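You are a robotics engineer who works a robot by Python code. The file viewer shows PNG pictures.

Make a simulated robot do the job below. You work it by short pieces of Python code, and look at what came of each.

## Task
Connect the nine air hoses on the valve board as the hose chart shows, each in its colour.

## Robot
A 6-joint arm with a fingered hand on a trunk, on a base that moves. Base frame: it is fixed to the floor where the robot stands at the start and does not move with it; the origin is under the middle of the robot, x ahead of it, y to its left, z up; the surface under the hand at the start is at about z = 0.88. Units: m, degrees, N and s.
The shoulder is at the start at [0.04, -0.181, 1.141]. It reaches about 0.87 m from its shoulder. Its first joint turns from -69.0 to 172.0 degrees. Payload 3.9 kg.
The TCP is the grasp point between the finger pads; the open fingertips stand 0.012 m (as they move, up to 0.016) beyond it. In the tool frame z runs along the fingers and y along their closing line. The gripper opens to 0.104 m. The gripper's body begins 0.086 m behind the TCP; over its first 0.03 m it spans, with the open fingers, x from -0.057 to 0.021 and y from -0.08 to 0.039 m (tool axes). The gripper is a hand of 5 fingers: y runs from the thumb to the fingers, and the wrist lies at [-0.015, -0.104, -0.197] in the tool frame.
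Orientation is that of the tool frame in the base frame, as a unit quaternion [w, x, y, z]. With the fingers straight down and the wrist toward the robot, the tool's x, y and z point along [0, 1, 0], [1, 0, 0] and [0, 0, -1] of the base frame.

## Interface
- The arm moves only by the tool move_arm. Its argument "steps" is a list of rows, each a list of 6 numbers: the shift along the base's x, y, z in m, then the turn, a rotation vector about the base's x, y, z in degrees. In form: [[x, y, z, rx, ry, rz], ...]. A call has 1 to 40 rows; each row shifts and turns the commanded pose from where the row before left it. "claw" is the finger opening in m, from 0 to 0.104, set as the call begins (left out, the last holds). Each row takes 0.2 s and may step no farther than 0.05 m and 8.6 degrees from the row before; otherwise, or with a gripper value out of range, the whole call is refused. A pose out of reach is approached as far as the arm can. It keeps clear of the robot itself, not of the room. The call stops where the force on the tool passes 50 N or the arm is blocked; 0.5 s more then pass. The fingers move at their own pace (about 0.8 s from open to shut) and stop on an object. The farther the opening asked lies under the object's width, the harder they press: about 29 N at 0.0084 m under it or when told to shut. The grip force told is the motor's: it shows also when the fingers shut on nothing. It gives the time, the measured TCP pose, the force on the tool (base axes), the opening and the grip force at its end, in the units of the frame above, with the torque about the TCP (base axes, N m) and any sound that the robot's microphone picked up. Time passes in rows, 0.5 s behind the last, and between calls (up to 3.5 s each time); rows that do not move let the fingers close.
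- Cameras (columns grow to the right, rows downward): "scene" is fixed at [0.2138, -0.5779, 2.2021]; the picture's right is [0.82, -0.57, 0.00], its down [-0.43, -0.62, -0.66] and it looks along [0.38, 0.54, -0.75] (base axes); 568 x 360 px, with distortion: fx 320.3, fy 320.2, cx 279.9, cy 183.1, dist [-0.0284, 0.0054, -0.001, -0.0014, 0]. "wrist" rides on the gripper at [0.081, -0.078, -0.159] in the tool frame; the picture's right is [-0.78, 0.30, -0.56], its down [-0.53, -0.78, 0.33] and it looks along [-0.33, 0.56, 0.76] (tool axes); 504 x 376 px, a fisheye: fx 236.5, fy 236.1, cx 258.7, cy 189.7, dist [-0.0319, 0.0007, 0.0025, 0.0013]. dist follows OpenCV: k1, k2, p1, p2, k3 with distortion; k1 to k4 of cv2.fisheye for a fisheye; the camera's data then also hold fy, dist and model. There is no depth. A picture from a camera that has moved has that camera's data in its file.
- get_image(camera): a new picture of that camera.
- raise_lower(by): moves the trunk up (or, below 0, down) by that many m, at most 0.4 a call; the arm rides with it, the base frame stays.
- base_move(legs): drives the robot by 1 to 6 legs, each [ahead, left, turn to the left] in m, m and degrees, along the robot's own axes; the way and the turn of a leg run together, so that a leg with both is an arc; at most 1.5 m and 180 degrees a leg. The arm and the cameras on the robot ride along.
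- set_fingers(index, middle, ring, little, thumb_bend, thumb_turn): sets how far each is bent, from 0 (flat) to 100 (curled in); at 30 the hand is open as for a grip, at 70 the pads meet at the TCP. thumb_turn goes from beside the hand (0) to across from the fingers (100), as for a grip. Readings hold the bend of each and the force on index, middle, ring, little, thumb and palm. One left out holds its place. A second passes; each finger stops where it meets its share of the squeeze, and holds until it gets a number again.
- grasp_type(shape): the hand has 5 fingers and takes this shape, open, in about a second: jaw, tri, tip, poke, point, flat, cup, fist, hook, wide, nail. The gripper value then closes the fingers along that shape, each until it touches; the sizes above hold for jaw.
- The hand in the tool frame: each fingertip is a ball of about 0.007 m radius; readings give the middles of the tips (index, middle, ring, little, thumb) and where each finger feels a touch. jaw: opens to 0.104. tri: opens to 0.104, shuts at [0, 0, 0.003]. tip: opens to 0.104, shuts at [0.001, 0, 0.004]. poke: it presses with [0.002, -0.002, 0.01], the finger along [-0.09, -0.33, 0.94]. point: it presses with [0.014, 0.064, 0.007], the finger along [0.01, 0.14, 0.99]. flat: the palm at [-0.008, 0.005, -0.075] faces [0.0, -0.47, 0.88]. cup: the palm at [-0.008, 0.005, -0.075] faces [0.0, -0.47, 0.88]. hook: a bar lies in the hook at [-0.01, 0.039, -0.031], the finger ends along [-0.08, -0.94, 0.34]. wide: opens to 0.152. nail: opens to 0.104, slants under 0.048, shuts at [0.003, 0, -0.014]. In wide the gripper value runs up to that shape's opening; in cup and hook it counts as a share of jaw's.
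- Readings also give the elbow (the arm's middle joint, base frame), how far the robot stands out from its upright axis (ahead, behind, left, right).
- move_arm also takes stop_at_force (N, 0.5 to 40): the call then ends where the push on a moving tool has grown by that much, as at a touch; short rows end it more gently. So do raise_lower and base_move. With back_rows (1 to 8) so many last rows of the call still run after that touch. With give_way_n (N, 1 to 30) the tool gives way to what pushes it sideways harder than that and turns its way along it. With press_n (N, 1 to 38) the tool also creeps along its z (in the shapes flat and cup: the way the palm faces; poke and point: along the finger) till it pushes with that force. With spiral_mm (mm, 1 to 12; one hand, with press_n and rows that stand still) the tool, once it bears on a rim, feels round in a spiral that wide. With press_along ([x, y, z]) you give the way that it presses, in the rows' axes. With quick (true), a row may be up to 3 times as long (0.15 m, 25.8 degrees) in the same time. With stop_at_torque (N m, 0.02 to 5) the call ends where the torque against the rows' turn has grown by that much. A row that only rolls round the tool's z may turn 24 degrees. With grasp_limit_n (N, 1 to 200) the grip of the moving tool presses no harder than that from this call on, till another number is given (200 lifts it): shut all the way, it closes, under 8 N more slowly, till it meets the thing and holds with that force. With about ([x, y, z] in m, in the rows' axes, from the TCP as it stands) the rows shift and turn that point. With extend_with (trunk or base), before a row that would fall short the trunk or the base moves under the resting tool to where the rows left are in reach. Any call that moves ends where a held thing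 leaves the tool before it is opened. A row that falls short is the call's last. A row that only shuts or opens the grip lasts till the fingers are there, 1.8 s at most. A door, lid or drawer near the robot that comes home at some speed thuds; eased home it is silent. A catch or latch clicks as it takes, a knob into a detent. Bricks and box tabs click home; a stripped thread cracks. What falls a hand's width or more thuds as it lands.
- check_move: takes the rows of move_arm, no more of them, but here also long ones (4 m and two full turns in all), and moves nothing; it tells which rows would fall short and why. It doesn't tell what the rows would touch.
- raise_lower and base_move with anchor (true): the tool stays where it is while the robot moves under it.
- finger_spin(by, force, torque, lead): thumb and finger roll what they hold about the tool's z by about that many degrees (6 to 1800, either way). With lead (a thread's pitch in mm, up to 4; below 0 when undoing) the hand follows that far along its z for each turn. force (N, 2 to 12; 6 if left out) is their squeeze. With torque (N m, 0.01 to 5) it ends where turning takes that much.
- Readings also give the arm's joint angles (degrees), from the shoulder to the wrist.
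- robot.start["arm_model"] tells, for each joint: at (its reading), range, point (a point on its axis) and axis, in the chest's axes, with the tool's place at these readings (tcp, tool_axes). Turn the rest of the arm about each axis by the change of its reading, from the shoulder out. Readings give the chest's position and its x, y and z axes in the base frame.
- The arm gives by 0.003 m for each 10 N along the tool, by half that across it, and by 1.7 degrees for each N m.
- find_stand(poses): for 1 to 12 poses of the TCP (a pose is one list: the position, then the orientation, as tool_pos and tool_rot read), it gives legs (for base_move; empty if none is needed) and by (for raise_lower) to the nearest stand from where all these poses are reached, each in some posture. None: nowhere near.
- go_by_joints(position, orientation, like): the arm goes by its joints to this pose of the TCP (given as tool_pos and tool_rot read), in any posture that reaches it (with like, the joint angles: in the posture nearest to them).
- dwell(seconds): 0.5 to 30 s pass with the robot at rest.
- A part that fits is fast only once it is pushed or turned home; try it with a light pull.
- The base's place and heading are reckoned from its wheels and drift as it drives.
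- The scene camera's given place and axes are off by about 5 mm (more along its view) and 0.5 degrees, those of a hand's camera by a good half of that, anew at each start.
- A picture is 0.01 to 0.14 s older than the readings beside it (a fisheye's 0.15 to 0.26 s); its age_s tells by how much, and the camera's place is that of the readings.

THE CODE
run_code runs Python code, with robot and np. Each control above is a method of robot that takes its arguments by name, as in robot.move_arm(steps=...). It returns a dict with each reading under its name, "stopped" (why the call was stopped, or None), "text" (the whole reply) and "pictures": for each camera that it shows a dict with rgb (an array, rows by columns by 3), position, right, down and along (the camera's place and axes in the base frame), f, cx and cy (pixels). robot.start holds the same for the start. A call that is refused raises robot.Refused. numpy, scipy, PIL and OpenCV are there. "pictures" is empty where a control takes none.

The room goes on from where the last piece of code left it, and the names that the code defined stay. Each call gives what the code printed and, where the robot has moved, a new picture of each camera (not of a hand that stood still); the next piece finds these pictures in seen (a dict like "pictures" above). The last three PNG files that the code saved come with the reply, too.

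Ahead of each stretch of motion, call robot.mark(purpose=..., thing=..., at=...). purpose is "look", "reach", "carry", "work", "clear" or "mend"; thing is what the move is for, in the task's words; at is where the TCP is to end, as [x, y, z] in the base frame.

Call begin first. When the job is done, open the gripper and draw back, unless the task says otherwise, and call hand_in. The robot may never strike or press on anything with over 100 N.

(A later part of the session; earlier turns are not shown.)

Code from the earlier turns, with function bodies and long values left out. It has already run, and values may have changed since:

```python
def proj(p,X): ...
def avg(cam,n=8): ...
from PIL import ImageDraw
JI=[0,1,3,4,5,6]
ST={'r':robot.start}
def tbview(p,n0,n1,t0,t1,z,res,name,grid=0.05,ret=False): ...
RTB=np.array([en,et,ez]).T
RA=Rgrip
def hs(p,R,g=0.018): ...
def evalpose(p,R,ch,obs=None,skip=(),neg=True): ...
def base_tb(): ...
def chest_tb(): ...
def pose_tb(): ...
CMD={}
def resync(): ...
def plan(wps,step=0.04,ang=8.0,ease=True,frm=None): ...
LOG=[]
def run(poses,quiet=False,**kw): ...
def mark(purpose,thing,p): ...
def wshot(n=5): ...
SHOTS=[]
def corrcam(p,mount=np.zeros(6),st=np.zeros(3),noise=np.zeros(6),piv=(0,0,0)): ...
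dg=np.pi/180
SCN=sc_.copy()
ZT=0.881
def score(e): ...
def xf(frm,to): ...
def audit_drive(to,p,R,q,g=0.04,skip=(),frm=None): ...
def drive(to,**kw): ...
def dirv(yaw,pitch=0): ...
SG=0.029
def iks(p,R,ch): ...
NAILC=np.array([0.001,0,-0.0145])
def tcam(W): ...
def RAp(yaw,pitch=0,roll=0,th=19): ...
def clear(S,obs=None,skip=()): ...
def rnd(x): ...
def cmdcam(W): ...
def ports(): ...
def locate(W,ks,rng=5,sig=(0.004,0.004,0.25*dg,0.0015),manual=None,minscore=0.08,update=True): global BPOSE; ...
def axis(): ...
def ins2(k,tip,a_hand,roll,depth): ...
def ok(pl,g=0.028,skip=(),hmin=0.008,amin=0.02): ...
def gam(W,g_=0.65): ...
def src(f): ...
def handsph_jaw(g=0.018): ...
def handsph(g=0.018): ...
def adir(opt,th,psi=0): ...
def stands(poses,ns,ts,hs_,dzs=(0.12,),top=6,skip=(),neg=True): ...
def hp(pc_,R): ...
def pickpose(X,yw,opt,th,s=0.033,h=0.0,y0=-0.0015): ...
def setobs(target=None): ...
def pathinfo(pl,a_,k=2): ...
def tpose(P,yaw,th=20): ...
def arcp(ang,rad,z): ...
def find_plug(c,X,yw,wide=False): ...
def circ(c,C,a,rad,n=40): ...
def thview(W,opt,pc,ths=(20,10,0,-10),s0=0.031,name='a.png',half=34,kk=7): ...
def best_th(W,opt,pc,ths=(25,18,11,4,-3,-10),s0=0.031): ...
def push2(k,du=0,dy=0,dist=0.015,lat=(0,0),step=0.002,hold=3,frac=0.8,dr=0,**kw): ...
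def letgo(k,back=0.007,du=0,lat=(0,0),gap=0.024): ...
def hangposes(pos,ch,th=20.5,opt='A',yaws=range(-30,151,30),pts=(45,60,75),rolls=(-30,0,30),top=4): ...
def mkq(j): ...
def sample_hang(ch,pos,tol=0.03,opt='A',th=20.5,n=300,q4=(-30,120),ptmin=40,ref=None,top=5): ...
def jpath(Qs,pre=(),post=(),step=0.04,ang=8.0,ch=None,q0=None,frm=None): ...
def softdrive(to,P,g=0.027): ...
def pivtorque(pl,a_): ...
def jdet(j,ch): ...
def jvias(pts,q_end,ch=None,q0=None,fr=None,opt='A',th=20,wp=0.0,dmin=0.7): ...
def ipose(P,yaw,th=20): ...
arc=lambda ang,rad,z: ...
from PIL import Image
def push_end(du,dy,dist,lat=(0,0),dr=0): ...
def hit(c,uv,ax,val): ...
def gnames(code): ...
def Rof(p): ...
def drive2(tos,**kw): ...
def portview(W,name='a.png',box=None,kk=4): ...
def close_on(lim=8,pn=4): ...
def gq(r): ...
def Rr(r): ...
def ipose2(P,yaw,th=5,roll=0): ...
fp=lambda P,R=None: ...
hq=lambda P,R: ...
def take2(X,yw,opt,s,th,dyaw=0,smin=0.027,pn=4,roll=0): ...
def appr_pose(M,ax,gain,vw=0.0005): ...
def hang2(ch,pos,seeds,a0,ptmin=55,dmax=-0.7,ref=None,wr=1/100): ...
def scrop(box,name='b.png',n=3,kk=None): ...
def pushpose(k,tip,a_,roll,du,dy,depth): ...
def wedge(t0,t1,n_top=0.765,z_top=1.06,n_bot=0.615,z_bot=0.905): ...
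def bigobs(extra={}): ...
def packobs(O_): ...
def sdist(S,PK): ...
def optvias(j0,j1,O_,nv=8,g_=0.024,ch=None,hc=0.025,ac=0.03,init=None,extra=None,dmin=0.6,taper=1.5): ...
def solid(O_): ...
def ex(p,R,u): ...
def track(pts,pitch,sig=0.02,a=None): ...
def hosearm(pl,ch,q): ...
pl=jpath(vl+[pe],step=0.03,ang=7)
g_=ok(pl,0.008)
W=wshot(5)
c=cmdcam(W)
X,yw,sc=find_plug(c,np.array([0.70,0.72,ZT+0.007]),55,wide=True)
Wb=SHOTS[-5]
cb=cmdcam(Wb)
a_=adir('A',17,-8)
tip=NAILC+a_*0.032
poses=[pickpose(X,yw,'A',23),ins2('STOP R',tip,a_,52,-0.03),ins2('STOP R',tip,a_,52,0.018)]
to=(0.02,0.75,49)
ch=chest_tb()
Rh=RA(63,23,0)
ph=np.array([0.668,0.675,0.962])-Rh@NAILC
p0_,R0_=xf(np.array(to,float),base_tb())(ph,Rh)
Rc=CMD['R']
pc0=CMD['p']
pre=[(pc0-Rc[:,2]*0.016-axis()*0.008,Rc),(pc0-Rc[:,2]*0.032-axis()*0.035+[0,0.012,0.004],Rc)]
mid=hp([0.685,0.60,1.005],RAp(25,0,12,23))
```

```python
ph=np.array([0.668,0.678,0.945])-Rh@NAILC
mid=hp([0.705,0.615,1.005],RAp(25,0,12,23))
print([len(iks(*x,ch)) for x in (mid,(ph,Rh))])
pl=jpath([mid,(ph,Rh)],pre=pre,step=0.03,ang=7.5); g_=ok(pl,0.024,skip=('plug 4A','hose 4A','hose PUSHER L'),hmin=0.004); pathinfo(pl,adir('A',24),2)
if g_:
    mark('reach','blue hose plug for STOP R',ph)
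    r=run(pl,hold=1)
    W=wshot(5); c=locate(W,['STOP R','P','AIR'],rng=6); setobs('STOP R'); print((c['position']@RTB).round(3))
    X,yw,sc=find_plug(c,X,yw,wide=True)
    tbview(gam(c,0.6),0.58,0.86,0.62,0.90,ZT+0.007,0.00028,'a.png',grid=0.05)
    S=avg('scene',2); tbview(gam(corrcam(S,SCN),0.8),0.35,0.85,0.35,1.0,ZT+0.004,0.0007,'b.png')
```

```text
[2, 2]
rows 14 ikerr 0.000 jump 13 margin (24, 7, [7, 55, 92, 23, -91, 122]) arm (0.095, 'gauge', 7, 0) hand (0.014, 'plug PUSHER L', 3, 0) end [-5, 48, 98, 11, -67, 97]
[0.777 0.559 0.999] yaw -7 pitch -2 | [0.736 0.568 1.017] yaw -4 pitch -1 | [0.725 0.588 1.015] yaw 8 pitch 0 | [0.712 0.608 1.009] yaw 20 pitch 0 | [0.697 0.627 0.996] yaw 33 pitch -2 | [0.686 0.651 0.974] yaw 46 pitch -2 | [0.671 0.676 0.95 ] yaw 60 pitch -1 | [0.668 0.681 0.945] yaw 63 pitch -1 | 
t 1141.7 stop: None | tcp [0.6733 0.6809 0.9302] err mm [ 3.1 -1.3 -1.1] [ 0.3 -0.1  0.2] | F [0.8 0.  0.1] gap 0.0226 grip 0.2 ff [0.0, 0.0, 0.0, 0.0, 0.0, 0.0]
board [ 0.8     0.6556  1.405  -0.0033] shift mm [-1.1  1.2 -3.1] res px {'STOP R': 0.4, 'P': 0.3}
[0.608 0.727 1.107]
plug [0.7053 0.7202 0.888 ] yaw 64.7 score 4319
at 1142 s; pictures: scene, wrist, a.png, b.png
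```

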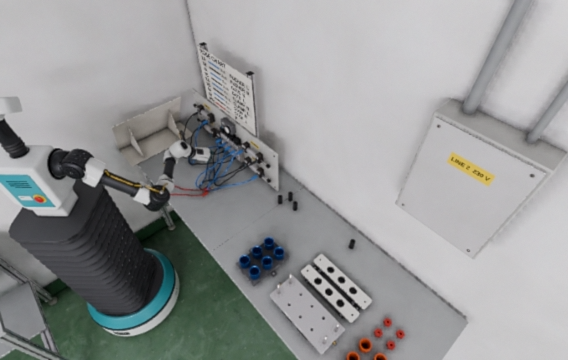

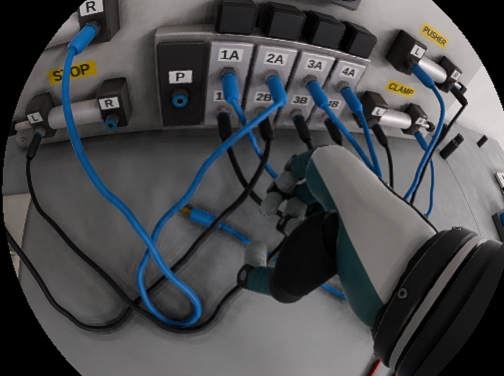

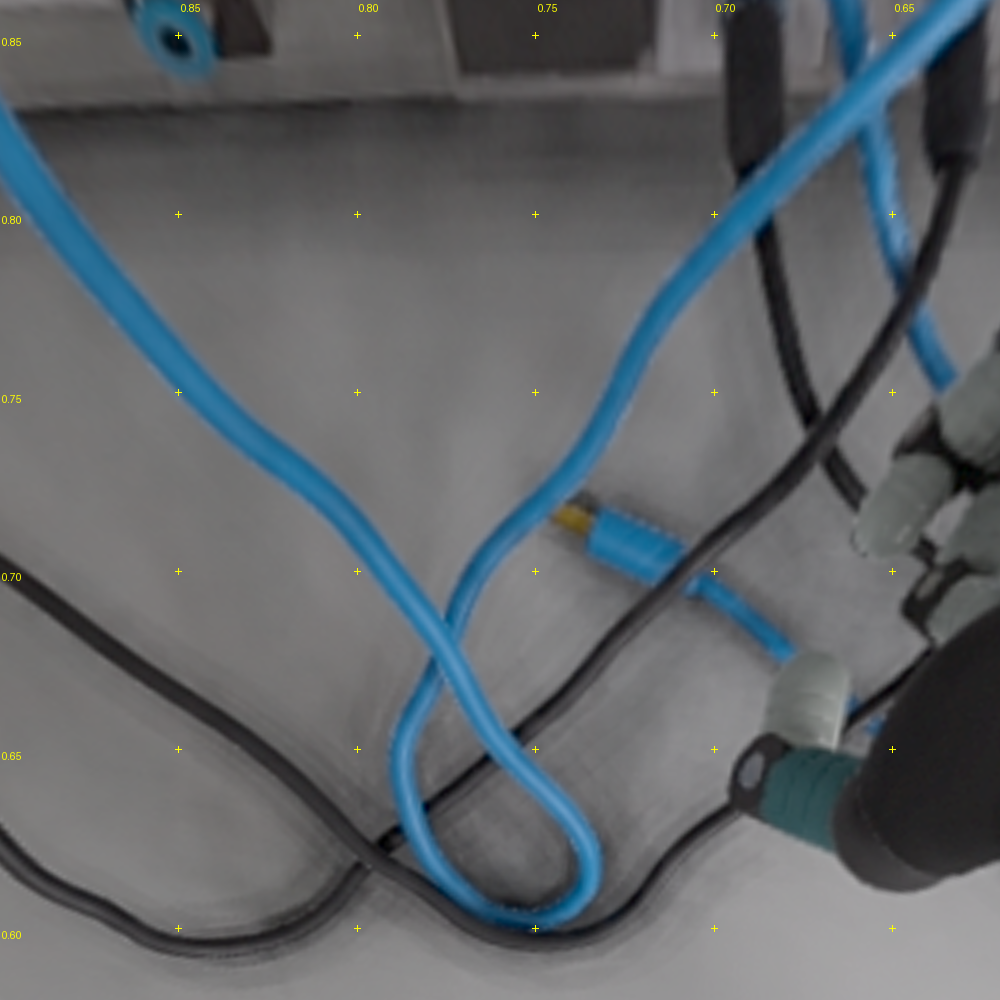

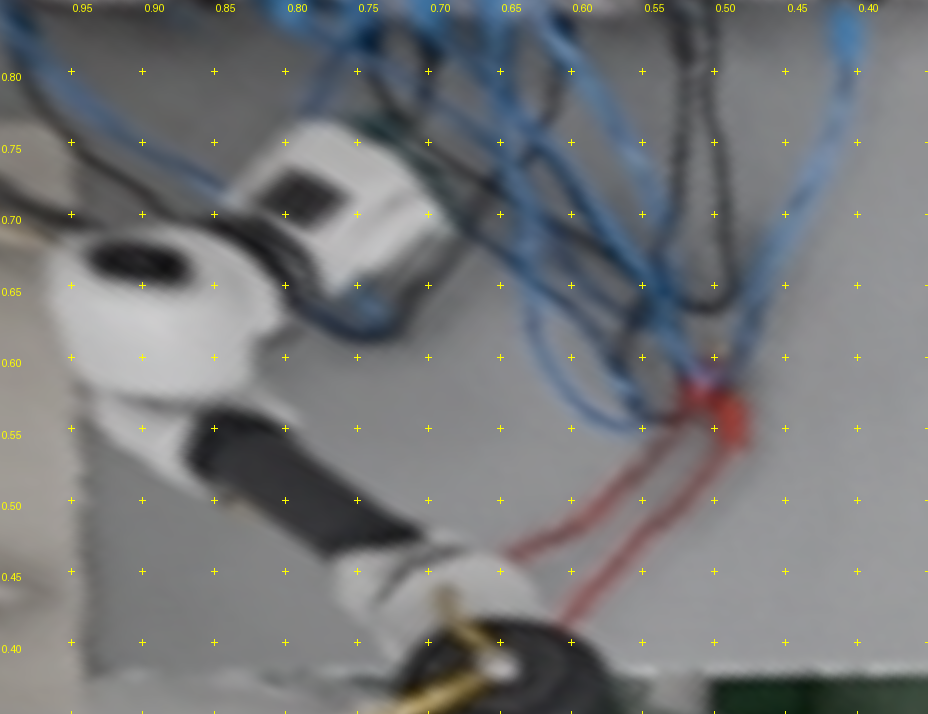

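```python
R=RA(yw,23,0); off=NAILC+[0,-0.0015,0]
Pf=X+dirv(yw)*(SG-0.0345); print(Pf.round(4))
wps=[(np.array(P)-R@off,R) for P in ([0.667,0.686,0.908],[0.683,0.694,0.897],[0.695,0.705,0.8935],Pf+[0,0,0.003])]
pl=plan(wps,step=0.011)
if ok(pl,0.024,skip=('table','hose 1B'),hmin=0.003):
    mark('reach','blue hose plug for STOP R',wps[-1][0])
    r=run(pl,hold=2)
    W=wshot(5); c=cmdcam(W); X2,yw2,sc=find_plug(c,X,yw)
    Pn=CMD['p']+CMD['R']@off; print('s %.4f lat %.4f'%(SG-(Pn-X2)@dirv(yw2),(Pn-X2)@dirv(yw2+90)))
    Image.fromarray(np.clip(gam(W,0.6)['rgb'],0,255).astype(np.uint8)).crop((170,100,360,310)).resize((950,1050),Image.LANCZOS).save('a.png')
```

```text
[0.703  0.7152 0.888 ]
rows 10 ikerr 0.000 jump 2 margin (41, 5, [2, 39, 86, 6, -60, 89]) arm (0.122, 'hose 2A', 6, 9) hand (0.012, 'hose 2B', 2, 6) end [10, 35, 77, 3, -58, 84]
t 1144.5 stop: None | tcp [0.7065 0.7161 0.879 ] err mm [ 0.2 -2.8  1.7] [ 0.1 -0.3 -0.3] | F [-3.1 -5.6  2.7] gap 0.0233 grip 0.1 ff [0.0, 0.0, 0.0, 0.1, 0.0, 0.0]
    {'mean force': [-2.0, -7.11, 2.6]}
plug [0.7099 0.7234 0.888 ] yaw 88.6 score 2576
s 0.0382 lat 0.0067
at 1145 s; pictures: scene, wrist, a.png
```

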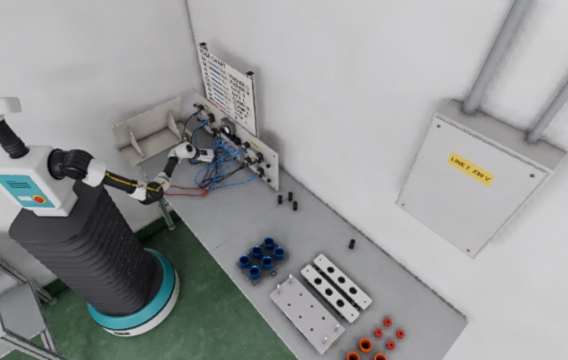

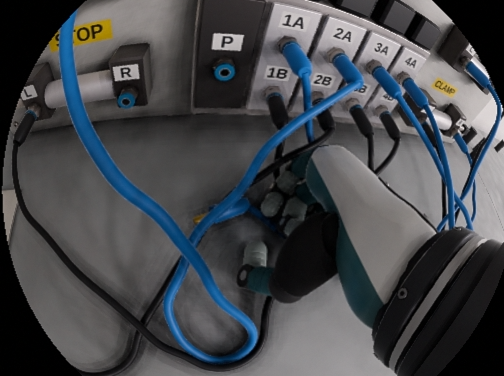

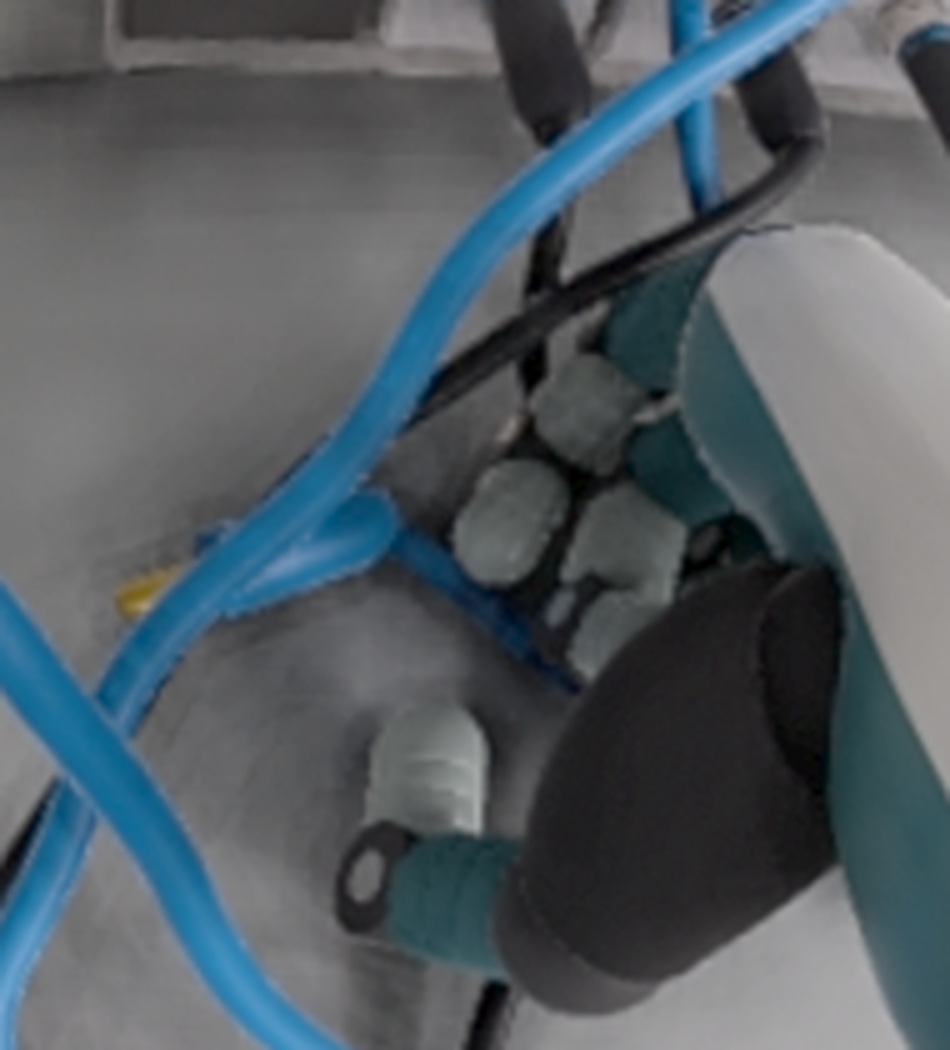

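```python
r=ST['r']; print({k:v for k,v in r.items() if 'orque' in k or 'force' in k})
F_=np.array(r['mean force'])@RTB; T_=np.array([v for k,v in r.items() if 'orque' in k][0])@RTB
r0=np.cross(F_,T_)/(F_@F_); pm,Rm=pose_tb(); d=F_/np.linalg.norm(F_)
for s_ in (-0.04,-0.02,0,0.02,0.04,0.06): P=pm+r0+d*s_; print(P.round(3),((P-pm)@Rm).round(3))
print(hs(pm,Rm,0.024)[[0,1,2,3,8,9,10,13,14,15]].round(3)); print(ports()['2B'].round(3),ports()['1B'].round(3),ports()['1A'].round(3))
tbview(gam(c,0.6),0.64,0.82,0.62,0.80,ZT+0.007,0.00018,'a.png',grid=0.02)
```

```text
{'wrist_force': [-2.5, -5.9, 2.7], 'mean force': [-2.0, -7.11, 2.6], 'torque': [0.05, -0.1, -0.19], 'grip_force': 0.1, 'finger forces': [0.0, 0.0, 0.0, 0.1, 0.0, 0.0]}
[0.746 0.744 0.875] [0.037 0.024 0.021]
[0.739 0.727 0.881] [0.023 0.025 0.007]
[0.732 0.709 0.888] [ 0.008  0.026 -0.006]
[0.725 0.692 0.895] [-0.007  0.027 -0.02 ]
[0.718 0.674 0.901] [-0.021  0.029 -0.033]
[0.711 0.657 0.908] [-0.036  0.03  -0.047]
[[0.722 0.705 0.893 0.007]
 [0.735 0.696 0.897 0.008]
 [0.739 0.687 0.92  0.01 ]
 [0.72  0.683 0.956 0.014]
 [0.724 0.683 0.904 0.009]
 [0.709 0.669 0.905 0.009]
 [0.7   0.651 0.909 0.009]
 [0.686 0.663 0.904 0.008]
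 [0.691 0.642 0.943 0.016]
 [0.703 0.663 0.95  0.02 ]]
[0.8   0.654 0.935] [0.799 0.698 0.935] [0.799 0.698 0.985]
at 1145 s; pictures: a.png
```

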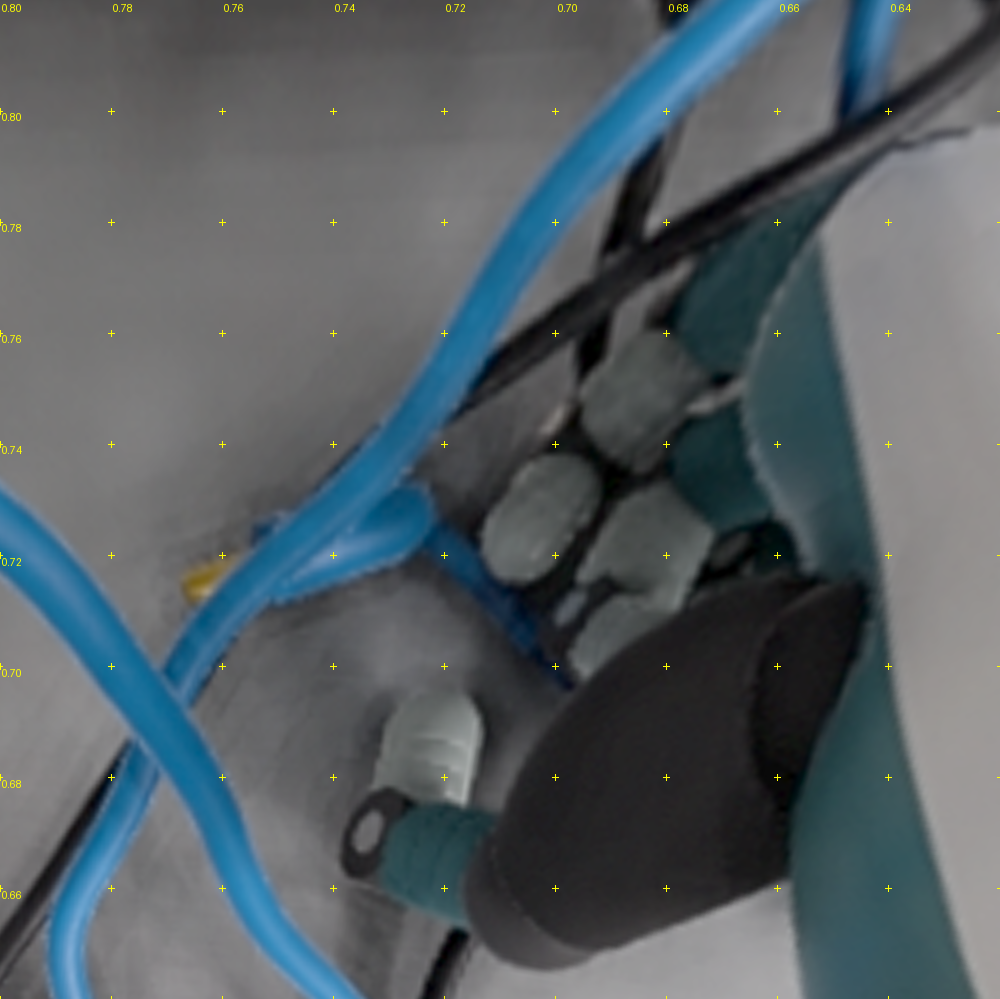

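```python
resync(); R=CMD['R']; R2=RA(yw,15,0); Pn=CMD['p']+R@off
pl=plan([(CMD['p']+[-0.002,-0.005,0.008],R),(Pn+[-0.014,-0.016,0.026]-R2@off,R2)],step=0.011)
mark('mend','blue hose plug for STOP R',pl[-1][0])
r=run(pl,hold=2)
W=wshot(5); c=cmdcam(W); print((c['position']@RTB).round(3)); X2,yw2,sc=find_plug(c,np.array([0.72,0.74,ZT+0.007]),95,wide=True)
tbview(gam(c,0.6),0.60,0.84,0.62,0.86,ZT+0.007,0.00024,'a.png',grid=0.02)
```

```text
t 1146.4 stop: None | tcp [0.693  0.7018 0.9028] err mm [ 1.4  3.5 -1.7] [0.1 0.  0.4] | F [-0.9 -1.5 -1.1] gap 0.0235 grip 0.0 ff [0.1, 0.1, 0.0, 0.0, 0.0, 0.0]
    {'mean force': [-0.74, -1.11, -1.6]}
[0.638 0.765 1.076]
plug [0.7211 0.7308 0.888 ] yaw 105.4 score 5811
at 1146 s; pictures: scene, wrist, a.png
```

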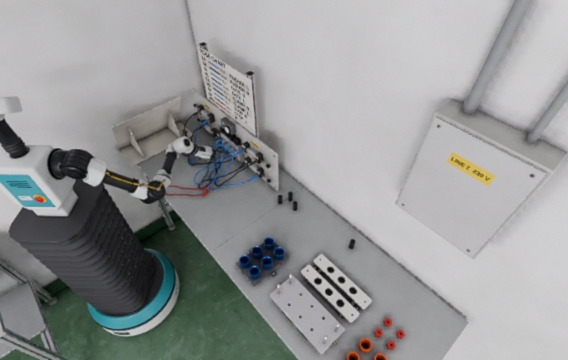

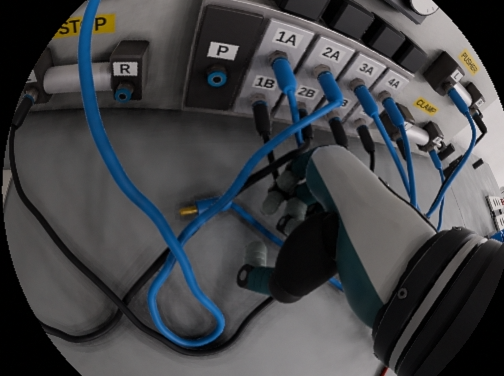

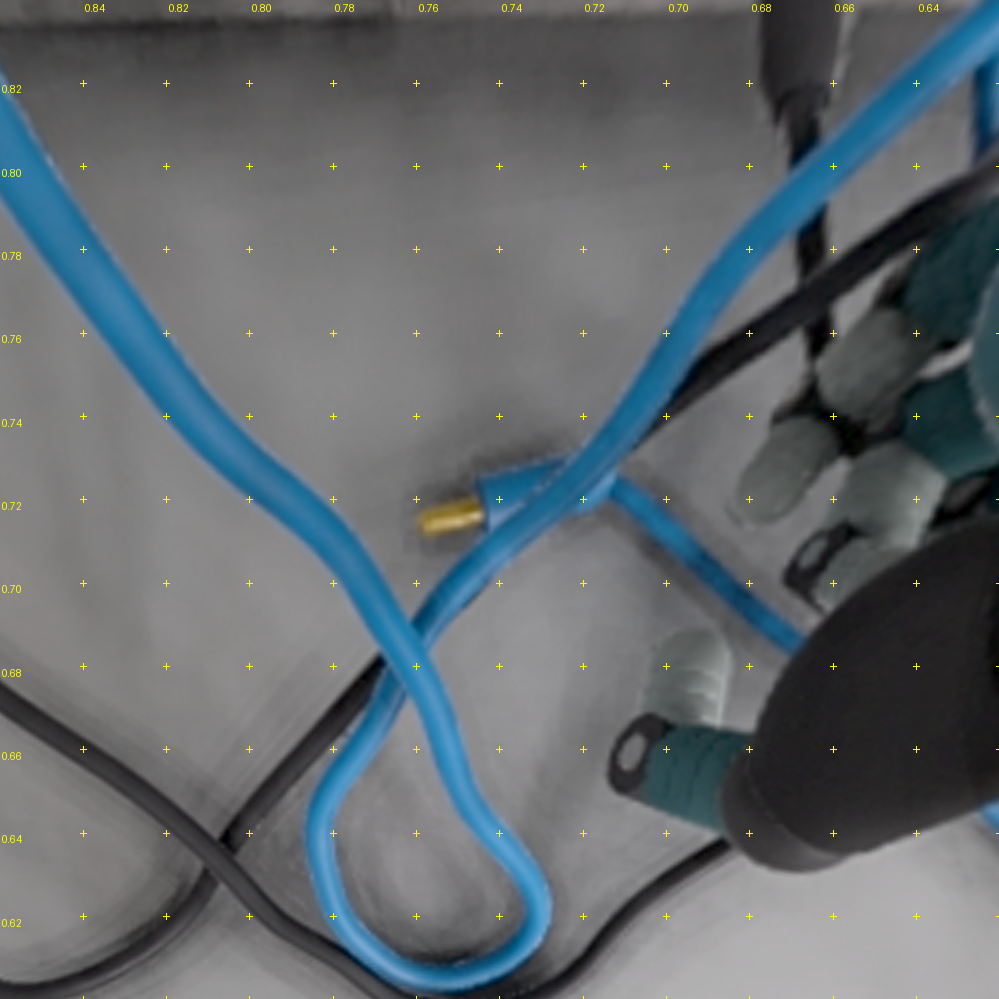

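```python
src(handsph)
seen_={}
for x in LOG:
    f0=x.get('fingertips')
    if f0 and x['time_s']>300 and f0[1][2]<-0.025 and max(x['finger forces'])<0.5: seen_[round(x['finger_gap']*500)/500]=(np.round(np.array(f0[0])*1e3,1).tolist(),np.round(np.array(f0[4])*1e3,1).tolist(),np.round(np.array(f0[1])*1e3).tolist())
for k in sorted(seen_): print(k,seen_[k])
```

```text
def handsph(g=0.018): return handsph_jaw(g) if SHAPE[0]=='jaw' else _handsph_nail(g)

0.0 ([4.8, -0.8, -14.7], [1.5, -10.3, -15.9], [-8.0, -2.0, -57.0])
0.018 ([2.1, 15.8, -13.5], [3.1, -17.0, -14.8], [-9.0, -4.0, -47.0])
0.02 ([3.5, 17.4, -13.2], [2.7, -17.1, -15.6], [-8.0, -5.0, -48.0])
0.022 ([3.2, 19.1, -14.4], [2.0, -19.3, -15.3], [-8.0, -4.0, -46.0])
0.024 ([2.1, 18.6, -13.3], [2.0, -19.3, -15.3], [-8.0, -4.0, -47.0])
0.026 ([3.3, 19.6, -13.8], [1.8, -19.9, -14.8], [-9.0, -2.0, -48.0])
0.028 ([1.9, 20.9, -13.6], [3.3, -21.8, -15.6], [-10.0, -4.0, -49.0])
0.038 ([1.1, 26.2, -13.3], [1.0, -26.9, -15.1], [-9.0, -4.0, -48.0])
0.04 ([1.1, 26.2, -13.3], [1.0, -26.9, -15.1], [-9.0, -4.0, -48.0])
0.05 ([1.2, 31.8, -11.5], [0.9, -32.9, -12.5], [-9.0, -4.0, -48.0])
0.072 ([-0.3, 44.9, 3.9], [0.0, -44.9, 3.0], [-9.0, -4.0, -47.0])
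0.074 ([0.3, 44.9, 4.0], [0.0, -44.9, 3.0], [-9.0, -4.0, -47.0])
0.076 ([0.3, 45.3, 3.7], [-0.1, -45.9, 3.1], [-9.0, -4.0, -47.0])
at 1146 s; pictures: none, as the robot has not moved
```

```python
print(handsph(0.075)[:8].round(3))
f_=np.array([0.0003,0.045,0.004]); Rs=RA(85,10,10)
tips=[[0.716,0.694,0.904],[0.7255,0.6955,0.893],[0.7265,0.696,0.8892],[0.71,0.697,0.8892],[0.686,0.699,0.8892]]
wps=[fp(P,Rs) for P in tips]
print('now index tip',(CMD['p']+CMD['R']@np.array(ST['r']['fingertips'][0])).round(3),' if opened here',(CMD['p']+CMD['R']@f_).round(3),(CMD['p']+CMD['R']@np.array([0,-0.045,0.003])).round(3))
for p,R in wps[::2]:
    H=hs(p,R,0.075); print(H[[0,1,2,3,4,5,8,9,10,11,13]].round(3).tolist(),rnd(clear(H,skip=('table',))))
pl=plan(wps,step=0.011,ang=5); print(len(pl),ok(pl,0.075,skip=('table',),hmin=0.002))
```

```text
[[ 0.002  0.044 -0.014  0.007]
 [ 0.002  0.06  -0.019  0.008]
 [ 0.005  0.068 -0.042  0.01 ]
 [ 0.008  0.027 -0.08   0.014]
 [ 0.002 -0.046 -0.016  0.008]
 [ 0.002 -0.066 -0.022  0.009]
 [ 0.    -0.068 -0.06   0.016]
 [ 0.    -0.04  -0.09   0.022]]
now index tip [0.708 0.69  0.917]  if opened here [0.733 0.681 0.9  ] [0.652 0.719 0.901]
[[0.719, 0.692, 0.922, 0.007], [0.734, 0.69, 0.924, 0.008], [0.746, 0.688, 0.946, 0.01], [0.712, 0.687, 0.99, 0.014], [0.63, 0.7, 0.939, 0.008], [0.611, 0.7, 0.949, 0.009], [0.706, 0.677, 0.94, 0.009], [0.698, 0.66, 0.946, 0.009], [0.697, 0.641, 0.955, 0.009], [0.68, 0.681, 0.945, 0.008], [0.679, 0.646, 0.952, 0.008]] (-0.001, 'hose 1B', 1)
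[[0.729, 0.694, 0.907, 0.007], [0.744, 0.692, 0.909, 0.008], [0.756, 0.69, 0.931, 0.01], [0.723, 0.689, 0.975, 0.014], [0.641, 0.702, 0.924, 0.008], [0.621, 0.702, 0.934, 0.009], [0.716, 0.679, 0.925, 0.009], [0.708, 0.662, 0.931, 0.009], [0.707, 0.643, 0.94, 0.009], [0.691, 0.683, 0.931, 0.008], [0.69, 0.648, 0.937, 0.008]] (-0.005, 'hose 1B', 2)
[[0.689, 0.697, 0.907, 0.007], [0.704, 0.695, 0.909, 0.008], [0.716, 0.693, 0.931, 0.01], [0.682, 0.692, 0.975, 0.014], [0.6, 0.705, 0.924, 0.008], [0.581, 0.705, 0.934, 0.009], [0.676, 0.682, 0.925, 0.009], [0.668, 0.665, 0.931, 0.009], [0.667, 0.646, 0.94, 0.009], [0.65, 0.686, 0.931, 0.008], [0.649, 0.651, 0.937, 0.008]] (0.013, 'hose 1B', 2)
rows 12 ikerr 0.000 jump 5 margin (42, 11, [4, 45, 92, 27, -73, 61]) arm (0.123, 'gauge', 6, 6) hand (-0.006, 'hose 1B', 2, 8) end [4, 45, 92, 27, -73, 61]
NOT OK ['every row is in reach']
12 False
at 1146 s; pictures: scene, wrist
```

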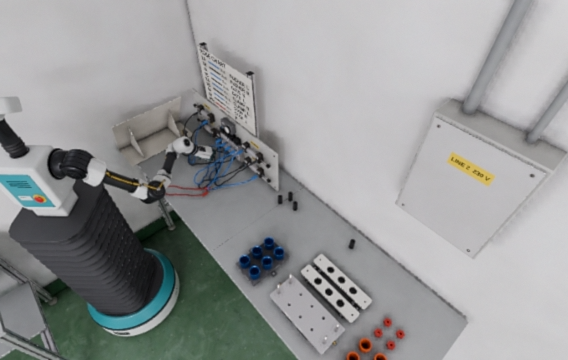

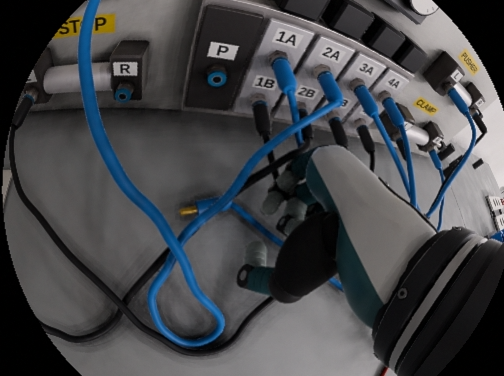

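```python
Hj=handsph_jaw(0.075); print(Hj[:10].round(3))
sh=[s_ for s_ in SHOTS if 0.07<s_['r']['finger_gap']<0.08 and s_['r']['fingertips'][1][2]<-0.03]; print(len(sh))
if sh:
    ct=tcam(sh[-1]); I=Image.fromarray(np.clip(gam(sh[-1],0.7)['rgb'],0,255).astype(np.uint8)).crop((170,110,370,330)).resize((1000,1100),Image.LANCZOS); d_=ImageDraw.Draw(I)
    for P in ([0,0.045,0.004],[0.002,0.052,-0.014],[0.005,0.052,-0.04],[0.008,0.027,-0.08],[0,-0.045,0.003]):
        u,v=proj(ct,np.array([P],float))[0]; u=(u-170+.5)*5; v=(v-110+.5)*5; d_.ellipse([u-4,v-4,u+4,v+4],fill='red')
    I.save('a.png')
```

```text
[[ 0.006  0.044  0.004  0.008]
 [-0.011  0.044  0.004  0.008]
 [-0.028  0.044  0.     0.008]
 [-0.043  0.044 -0.015  0.008]
 [ 0.006  0.057 -0.016  0.009]
 [-0.011  0.057 -0.016  0.009]
 [-0.028  0.057 -0.02   0.009]
 [-0.043  0.057 -0.035  0.009]
 [ 0.006  0.06  -0.044  0.011]
 [-0.011  0.06  -0.044  0.011]]
18
at 1146 s; pictures: a.png
```

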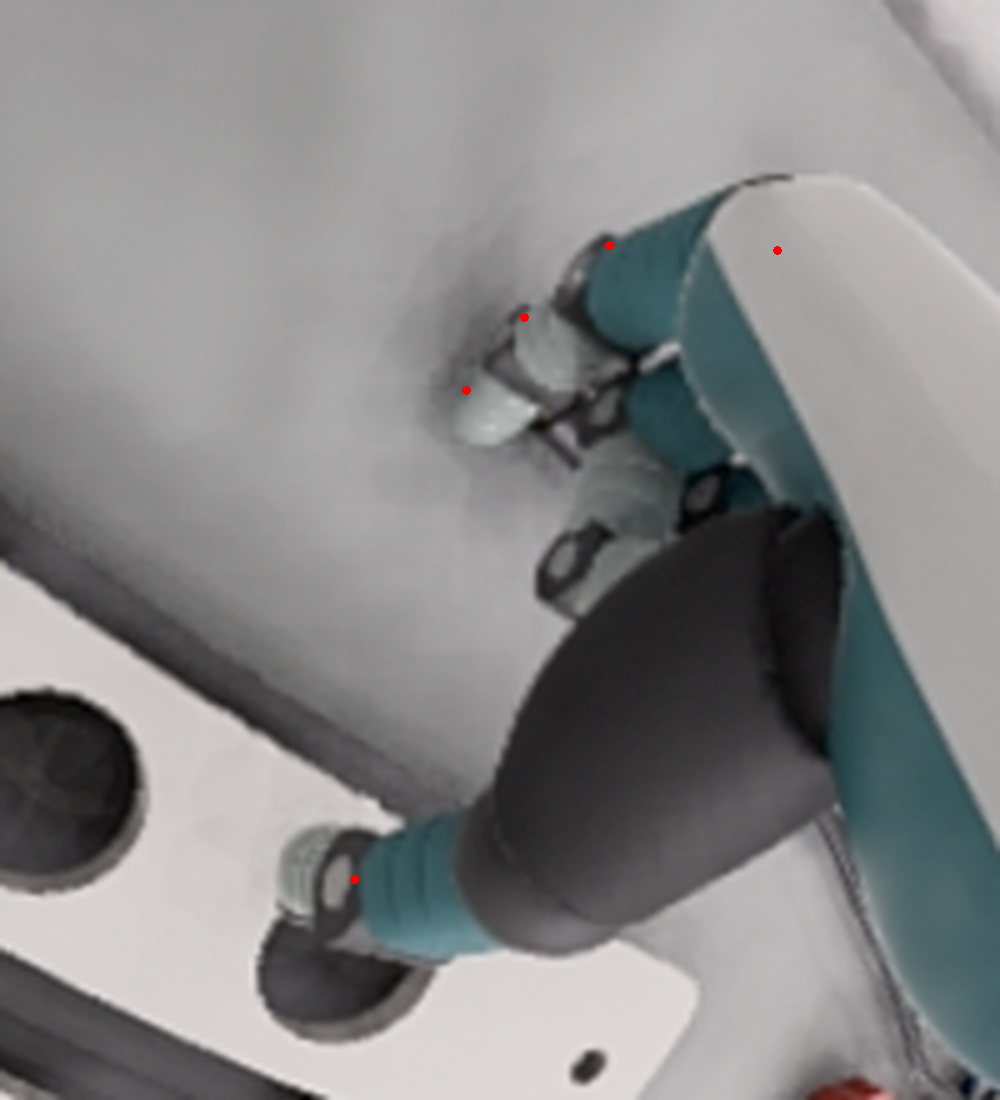

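```python
print(sh[-1]['r']['fingertips'][0], sh[-1]['r']['finger_gap'])
p1_,_=fp([0.716,0.694,0.906],Rs)
mark('mend','blue hose for STOP R',fp([0.686,0.699,0.8892],Rs)[0])
r=run(plan([(p1_,Rs)],step=0.015,ang=6))
if not r['stopped']:
    r=run(plan([fp([0.722,0.695,0.902],Rs),fp([0.728,0.6955,0.894],Rs),fp([0.7285,0.696,0.8895],Rs)],step=0.006,ease=False),hold=2,claw=0.075)
    print((CMD['p']+CMD['R']@np.array(r['fingertips'][0])).round(4))
    W=wshot(5); c=cmdcam(W)
    tbview(gam(c,0.6),0.62,0.80,0.62,0.80,ZT+0.005,0.00018,'a.png',grid=0.02)
```

```text
[0.0003, 0.0449, 0.004] 0.0731
t 1147.7 stop: None | tcp [0.6736 0.6983 0.9161] err mm [ 1.2  1.5 -1.5] [-0.1  0.2  0.5] | F [-0.9 -1.  -0.5] gap 0.0229 grip 0.1 ff [0.1, 0.1, 0.0, 0.0, 0.0, 0.0]
t 1149.4 stop: None | tcp [0.6868 0.6991 0.8998] err mm [ 1.8  0.2 -1.3] [-0.1 -0.2  0.5] | F [-1.8  1.7  2.2] gap 0.0755 grip 0.0 ff [0.0, 0.0, 0.0, 0.0, 0.1, 0.0]
    {'mean force': [-1.65, -0.45, 1.0]}
[0.7271 0.6956 0.8885]
at 1149 s; pictures: scene, wrist, a.png
```

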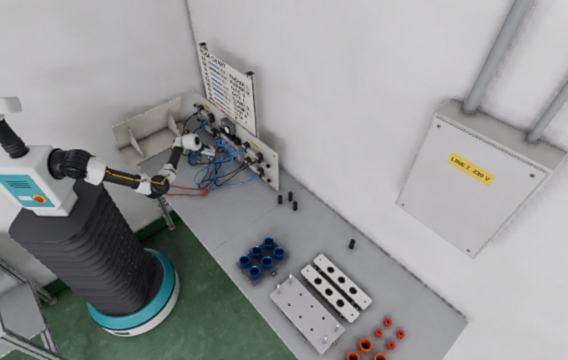

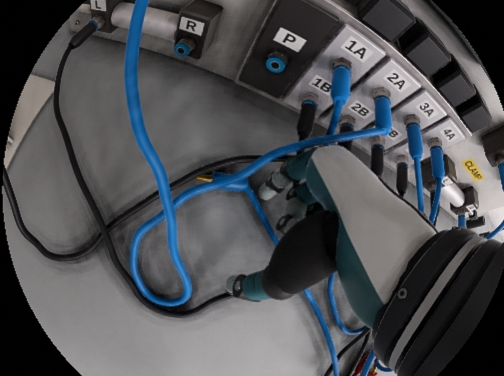

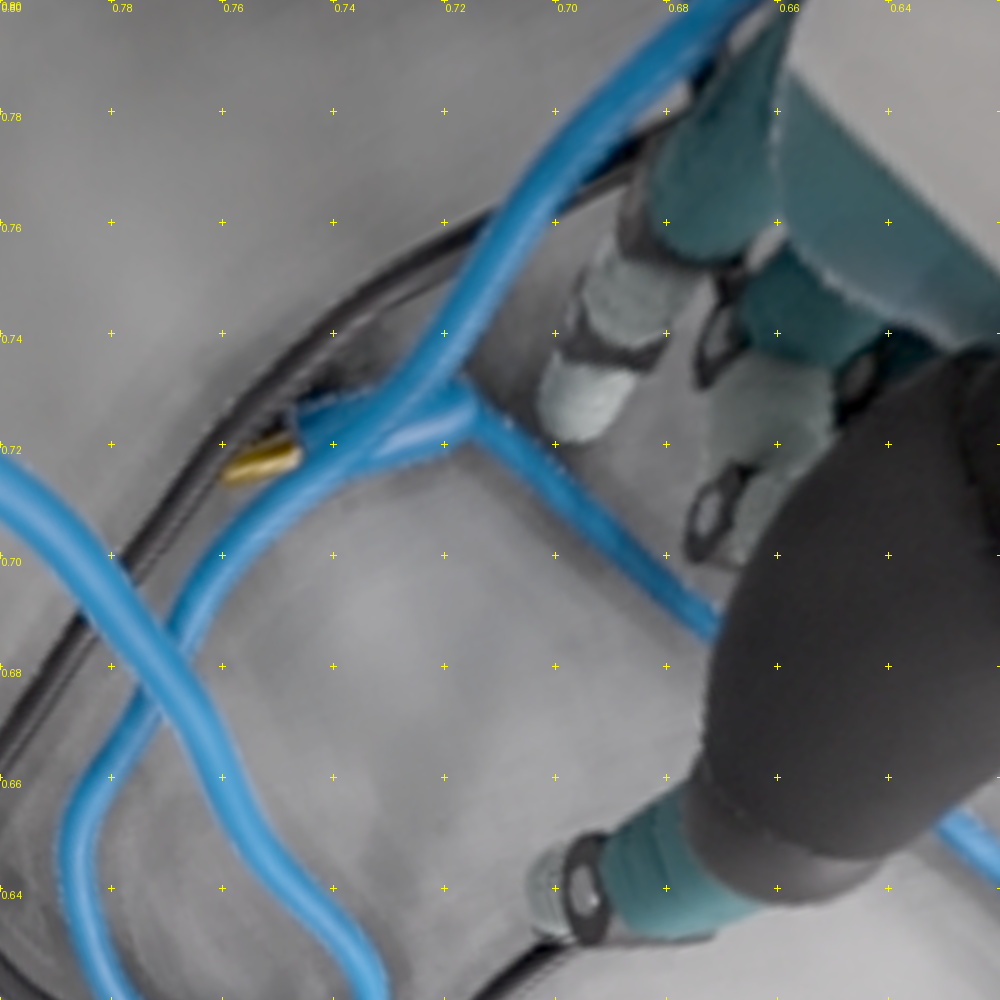

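```python
r=run(plan([fp([0.715,0.699,0.8892],Rs),fp([0.685,0.701,0.8892],Rs)],step=0.008),hold=2)
W=wshot(5); c=cmdcam(W); X2,yw2,sc=find_plug(c,np.array([0.68,0.73,ZT+0.007]),100,wide=True)
tbview(gam(c,0.6),0.60,0.78,0.63,0.81,ZT+0.005,0.00018,'a.png',grid=0.02)
```

```text
t 1151.5 stop: None | tcp [0.6427 0.7057 0.9002] err mm [ 1.3  1.9 -0.6] [-0.1  0.2  0. ] | F [-0.8 -0.6  0.7] gap 0.0753 grip 0.0 ff [0.0, 0.0, 0.0, 0.0, 0.1, 0.0]
    {'mean force': [-0.08, -0.25, -0.16]}
plug [0.6875 0.7272 0.888 ] yaw 69.7 score 2691
at 1152 s; pictures: scene, wrist, a.png
```

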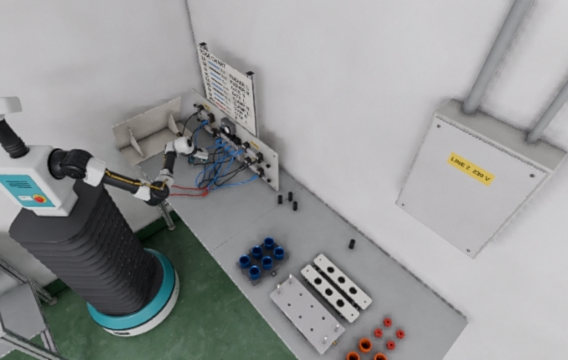

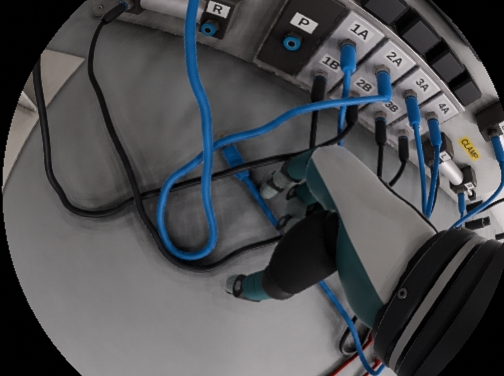

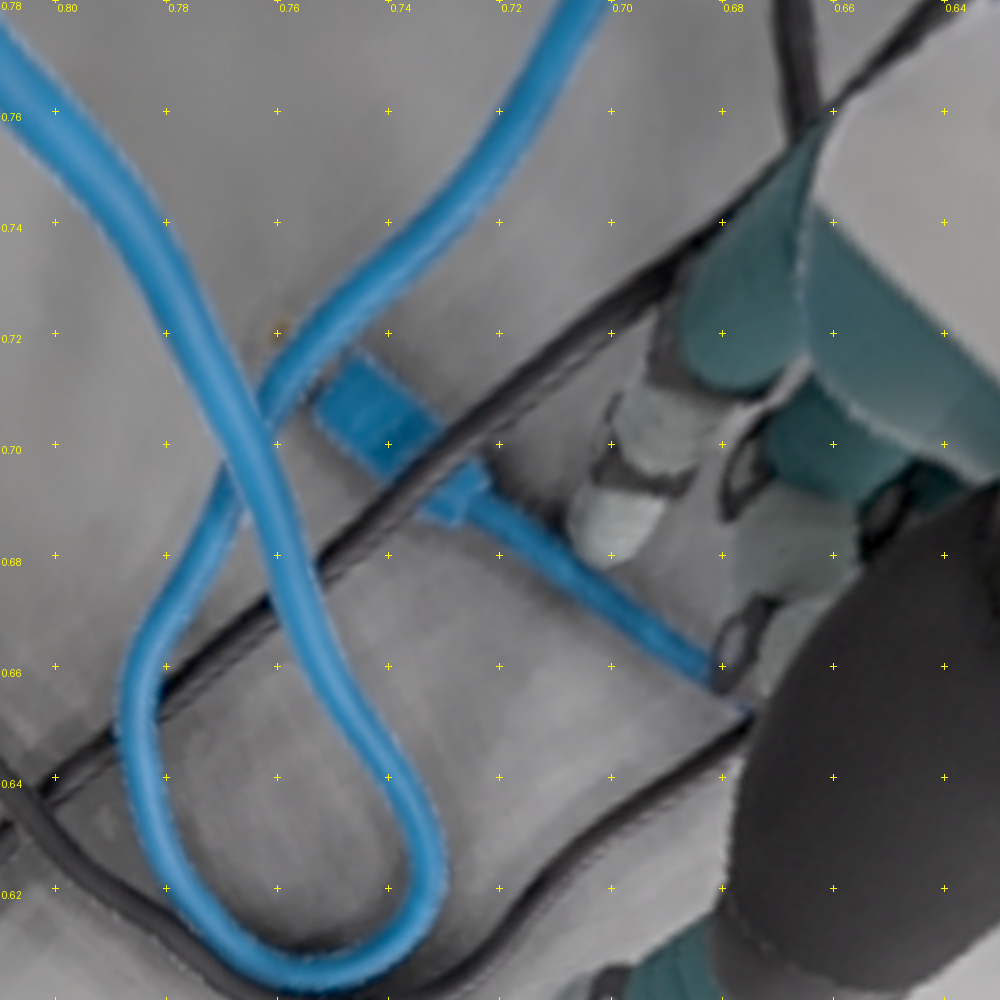

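```python
X,yw,sc=find_plug(c,np.array([0.701,0.738,ZT+0.007]),50,wide=True)
Rs2=RA(90,10,10)
Pt=X+dirv(yw)*(SG-0.037)+dirv(yw-90)*0.0115; Pt[2]=0.8892; print(Pt.round(4))
mid=(np.array([0.685,0.701,0.8892])+Pt)/2+dirv(yw-90)*0.002
mark('reach','blue hose plug for STOP R',fp(Pt,Rs2)[0])
r=run(plan([fp(mid,Rs),fp(Pt,Rs2)],step=0.008),hold=1)
W=wshot(5); c=cmdcam(W); X,yw,sc=find_plug(c,X,yw,wide=True); print((CMD['p']+CMD['R']@np.array(r['fingertips'])[[0,4]].T[:,0]).round(4))
tbview(gam(c,0.6),0.60,0.78,0.63,0.81,ZT+0.005,0.00018,'a.png',grid=0.02)
```

```text
plug [0.7061 0.7474 0.888 ] yaw 55.6 score 3330
[0.711  0.7343 0.8892]
t 1153.1 stop: None | tcp [0.6659 0.7346 0.9004] err mm [-1.5  1.3 -0.4] [0.  0.  0.1] | F [ 0.3 -1.5 -0.2] gap 0.0761 grip 0.1 ff [0.0, 0.0, 0.1, 0.0, 0.0, 0.0]
plug [0.7009 0.7418 0.888 ] yaw 38.2 score 3764
[0.7107 0.735  0.8884]
at 1153 s; pictures: scene, wrist, a.png
```

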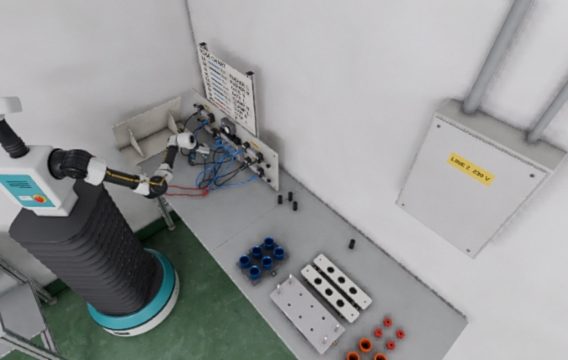

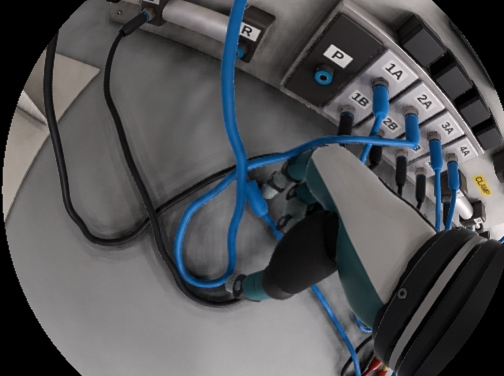

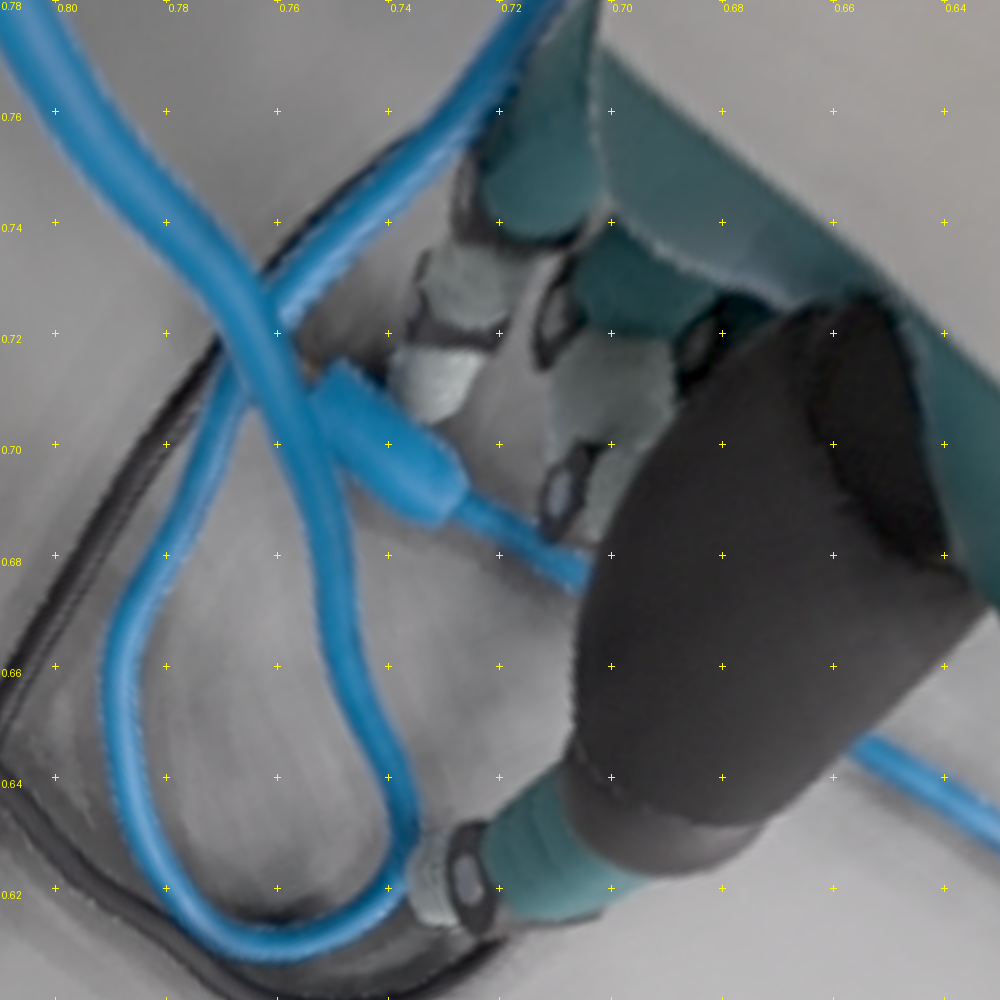

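```python
def tipto(P,R,ft_): return (np.array(P,float)-R@np.array(ft_),R)
r=run([tipto([0.7085,0.732,0.890],Rs2,[0.0006,0.0365,-0.0035])],hold=1,claw=0.058)
ti=pose_tb()[0]+pose_tb()[1]@np.array(r['fingertips'][0]); print(r['fingertips'][0],r['fingertips'][4],ti.round(4))
if not r['stopped'] and ti[2]<0.896:
    Rs3=RA(86,12,7)
    r=run([tipto([0.7065,0.7295,0.8897],Rs3,[0.0011,0.0295,-0.0128])],hold=1,claw=0.045)
    ti=pose_tb()[0]+pose_tb()[1]@np.array(r['fingertips'][0]); print(r['fingertips'][0],r['fingertips'][4],ti.round(4))
W=wshot(5); c=cmdcam(W)
tbview(gam(c,0.6),0.60,0.78,0.63,0.81,ZT+0.007,0.00018,'a.png',grid=0.02)
```

```text
t 1154.0 stop: None | tcp [0.6721 0.7318 0.8909] err mm [ 0.1 -0.2 -1.9] [-0.1 -0.1  0.1] | F [-0.  -0.3  0.2] gap 0.0602 grip 13.7 ff [0.2, 0.0, 0.0, 0.0, 0.0, 0.0]
[0.0006, 0.0288, -0.0055] [0.0005, -0.0308, -0.0059] [0.7014 0.7315 0.8914]
t 1155.2 stop: None | tcp [0.676  0.734  0.8792] err mm [ 0.2  0.8 -1.4] [0.3 0.1 0.2] | F [-0.4  0.1  0.6] gap 0.0469 grip 0.1 ff [0.1, 0.0, 0.1, 0.1, 0.1, 0.1]
[0.0007, 0.0315, -0.0156] [0.0011, -0.0298, -0.0152] [0.709  0.7292 0.8905]
at 1155 s; pictures: scene, wrist, a.png
```

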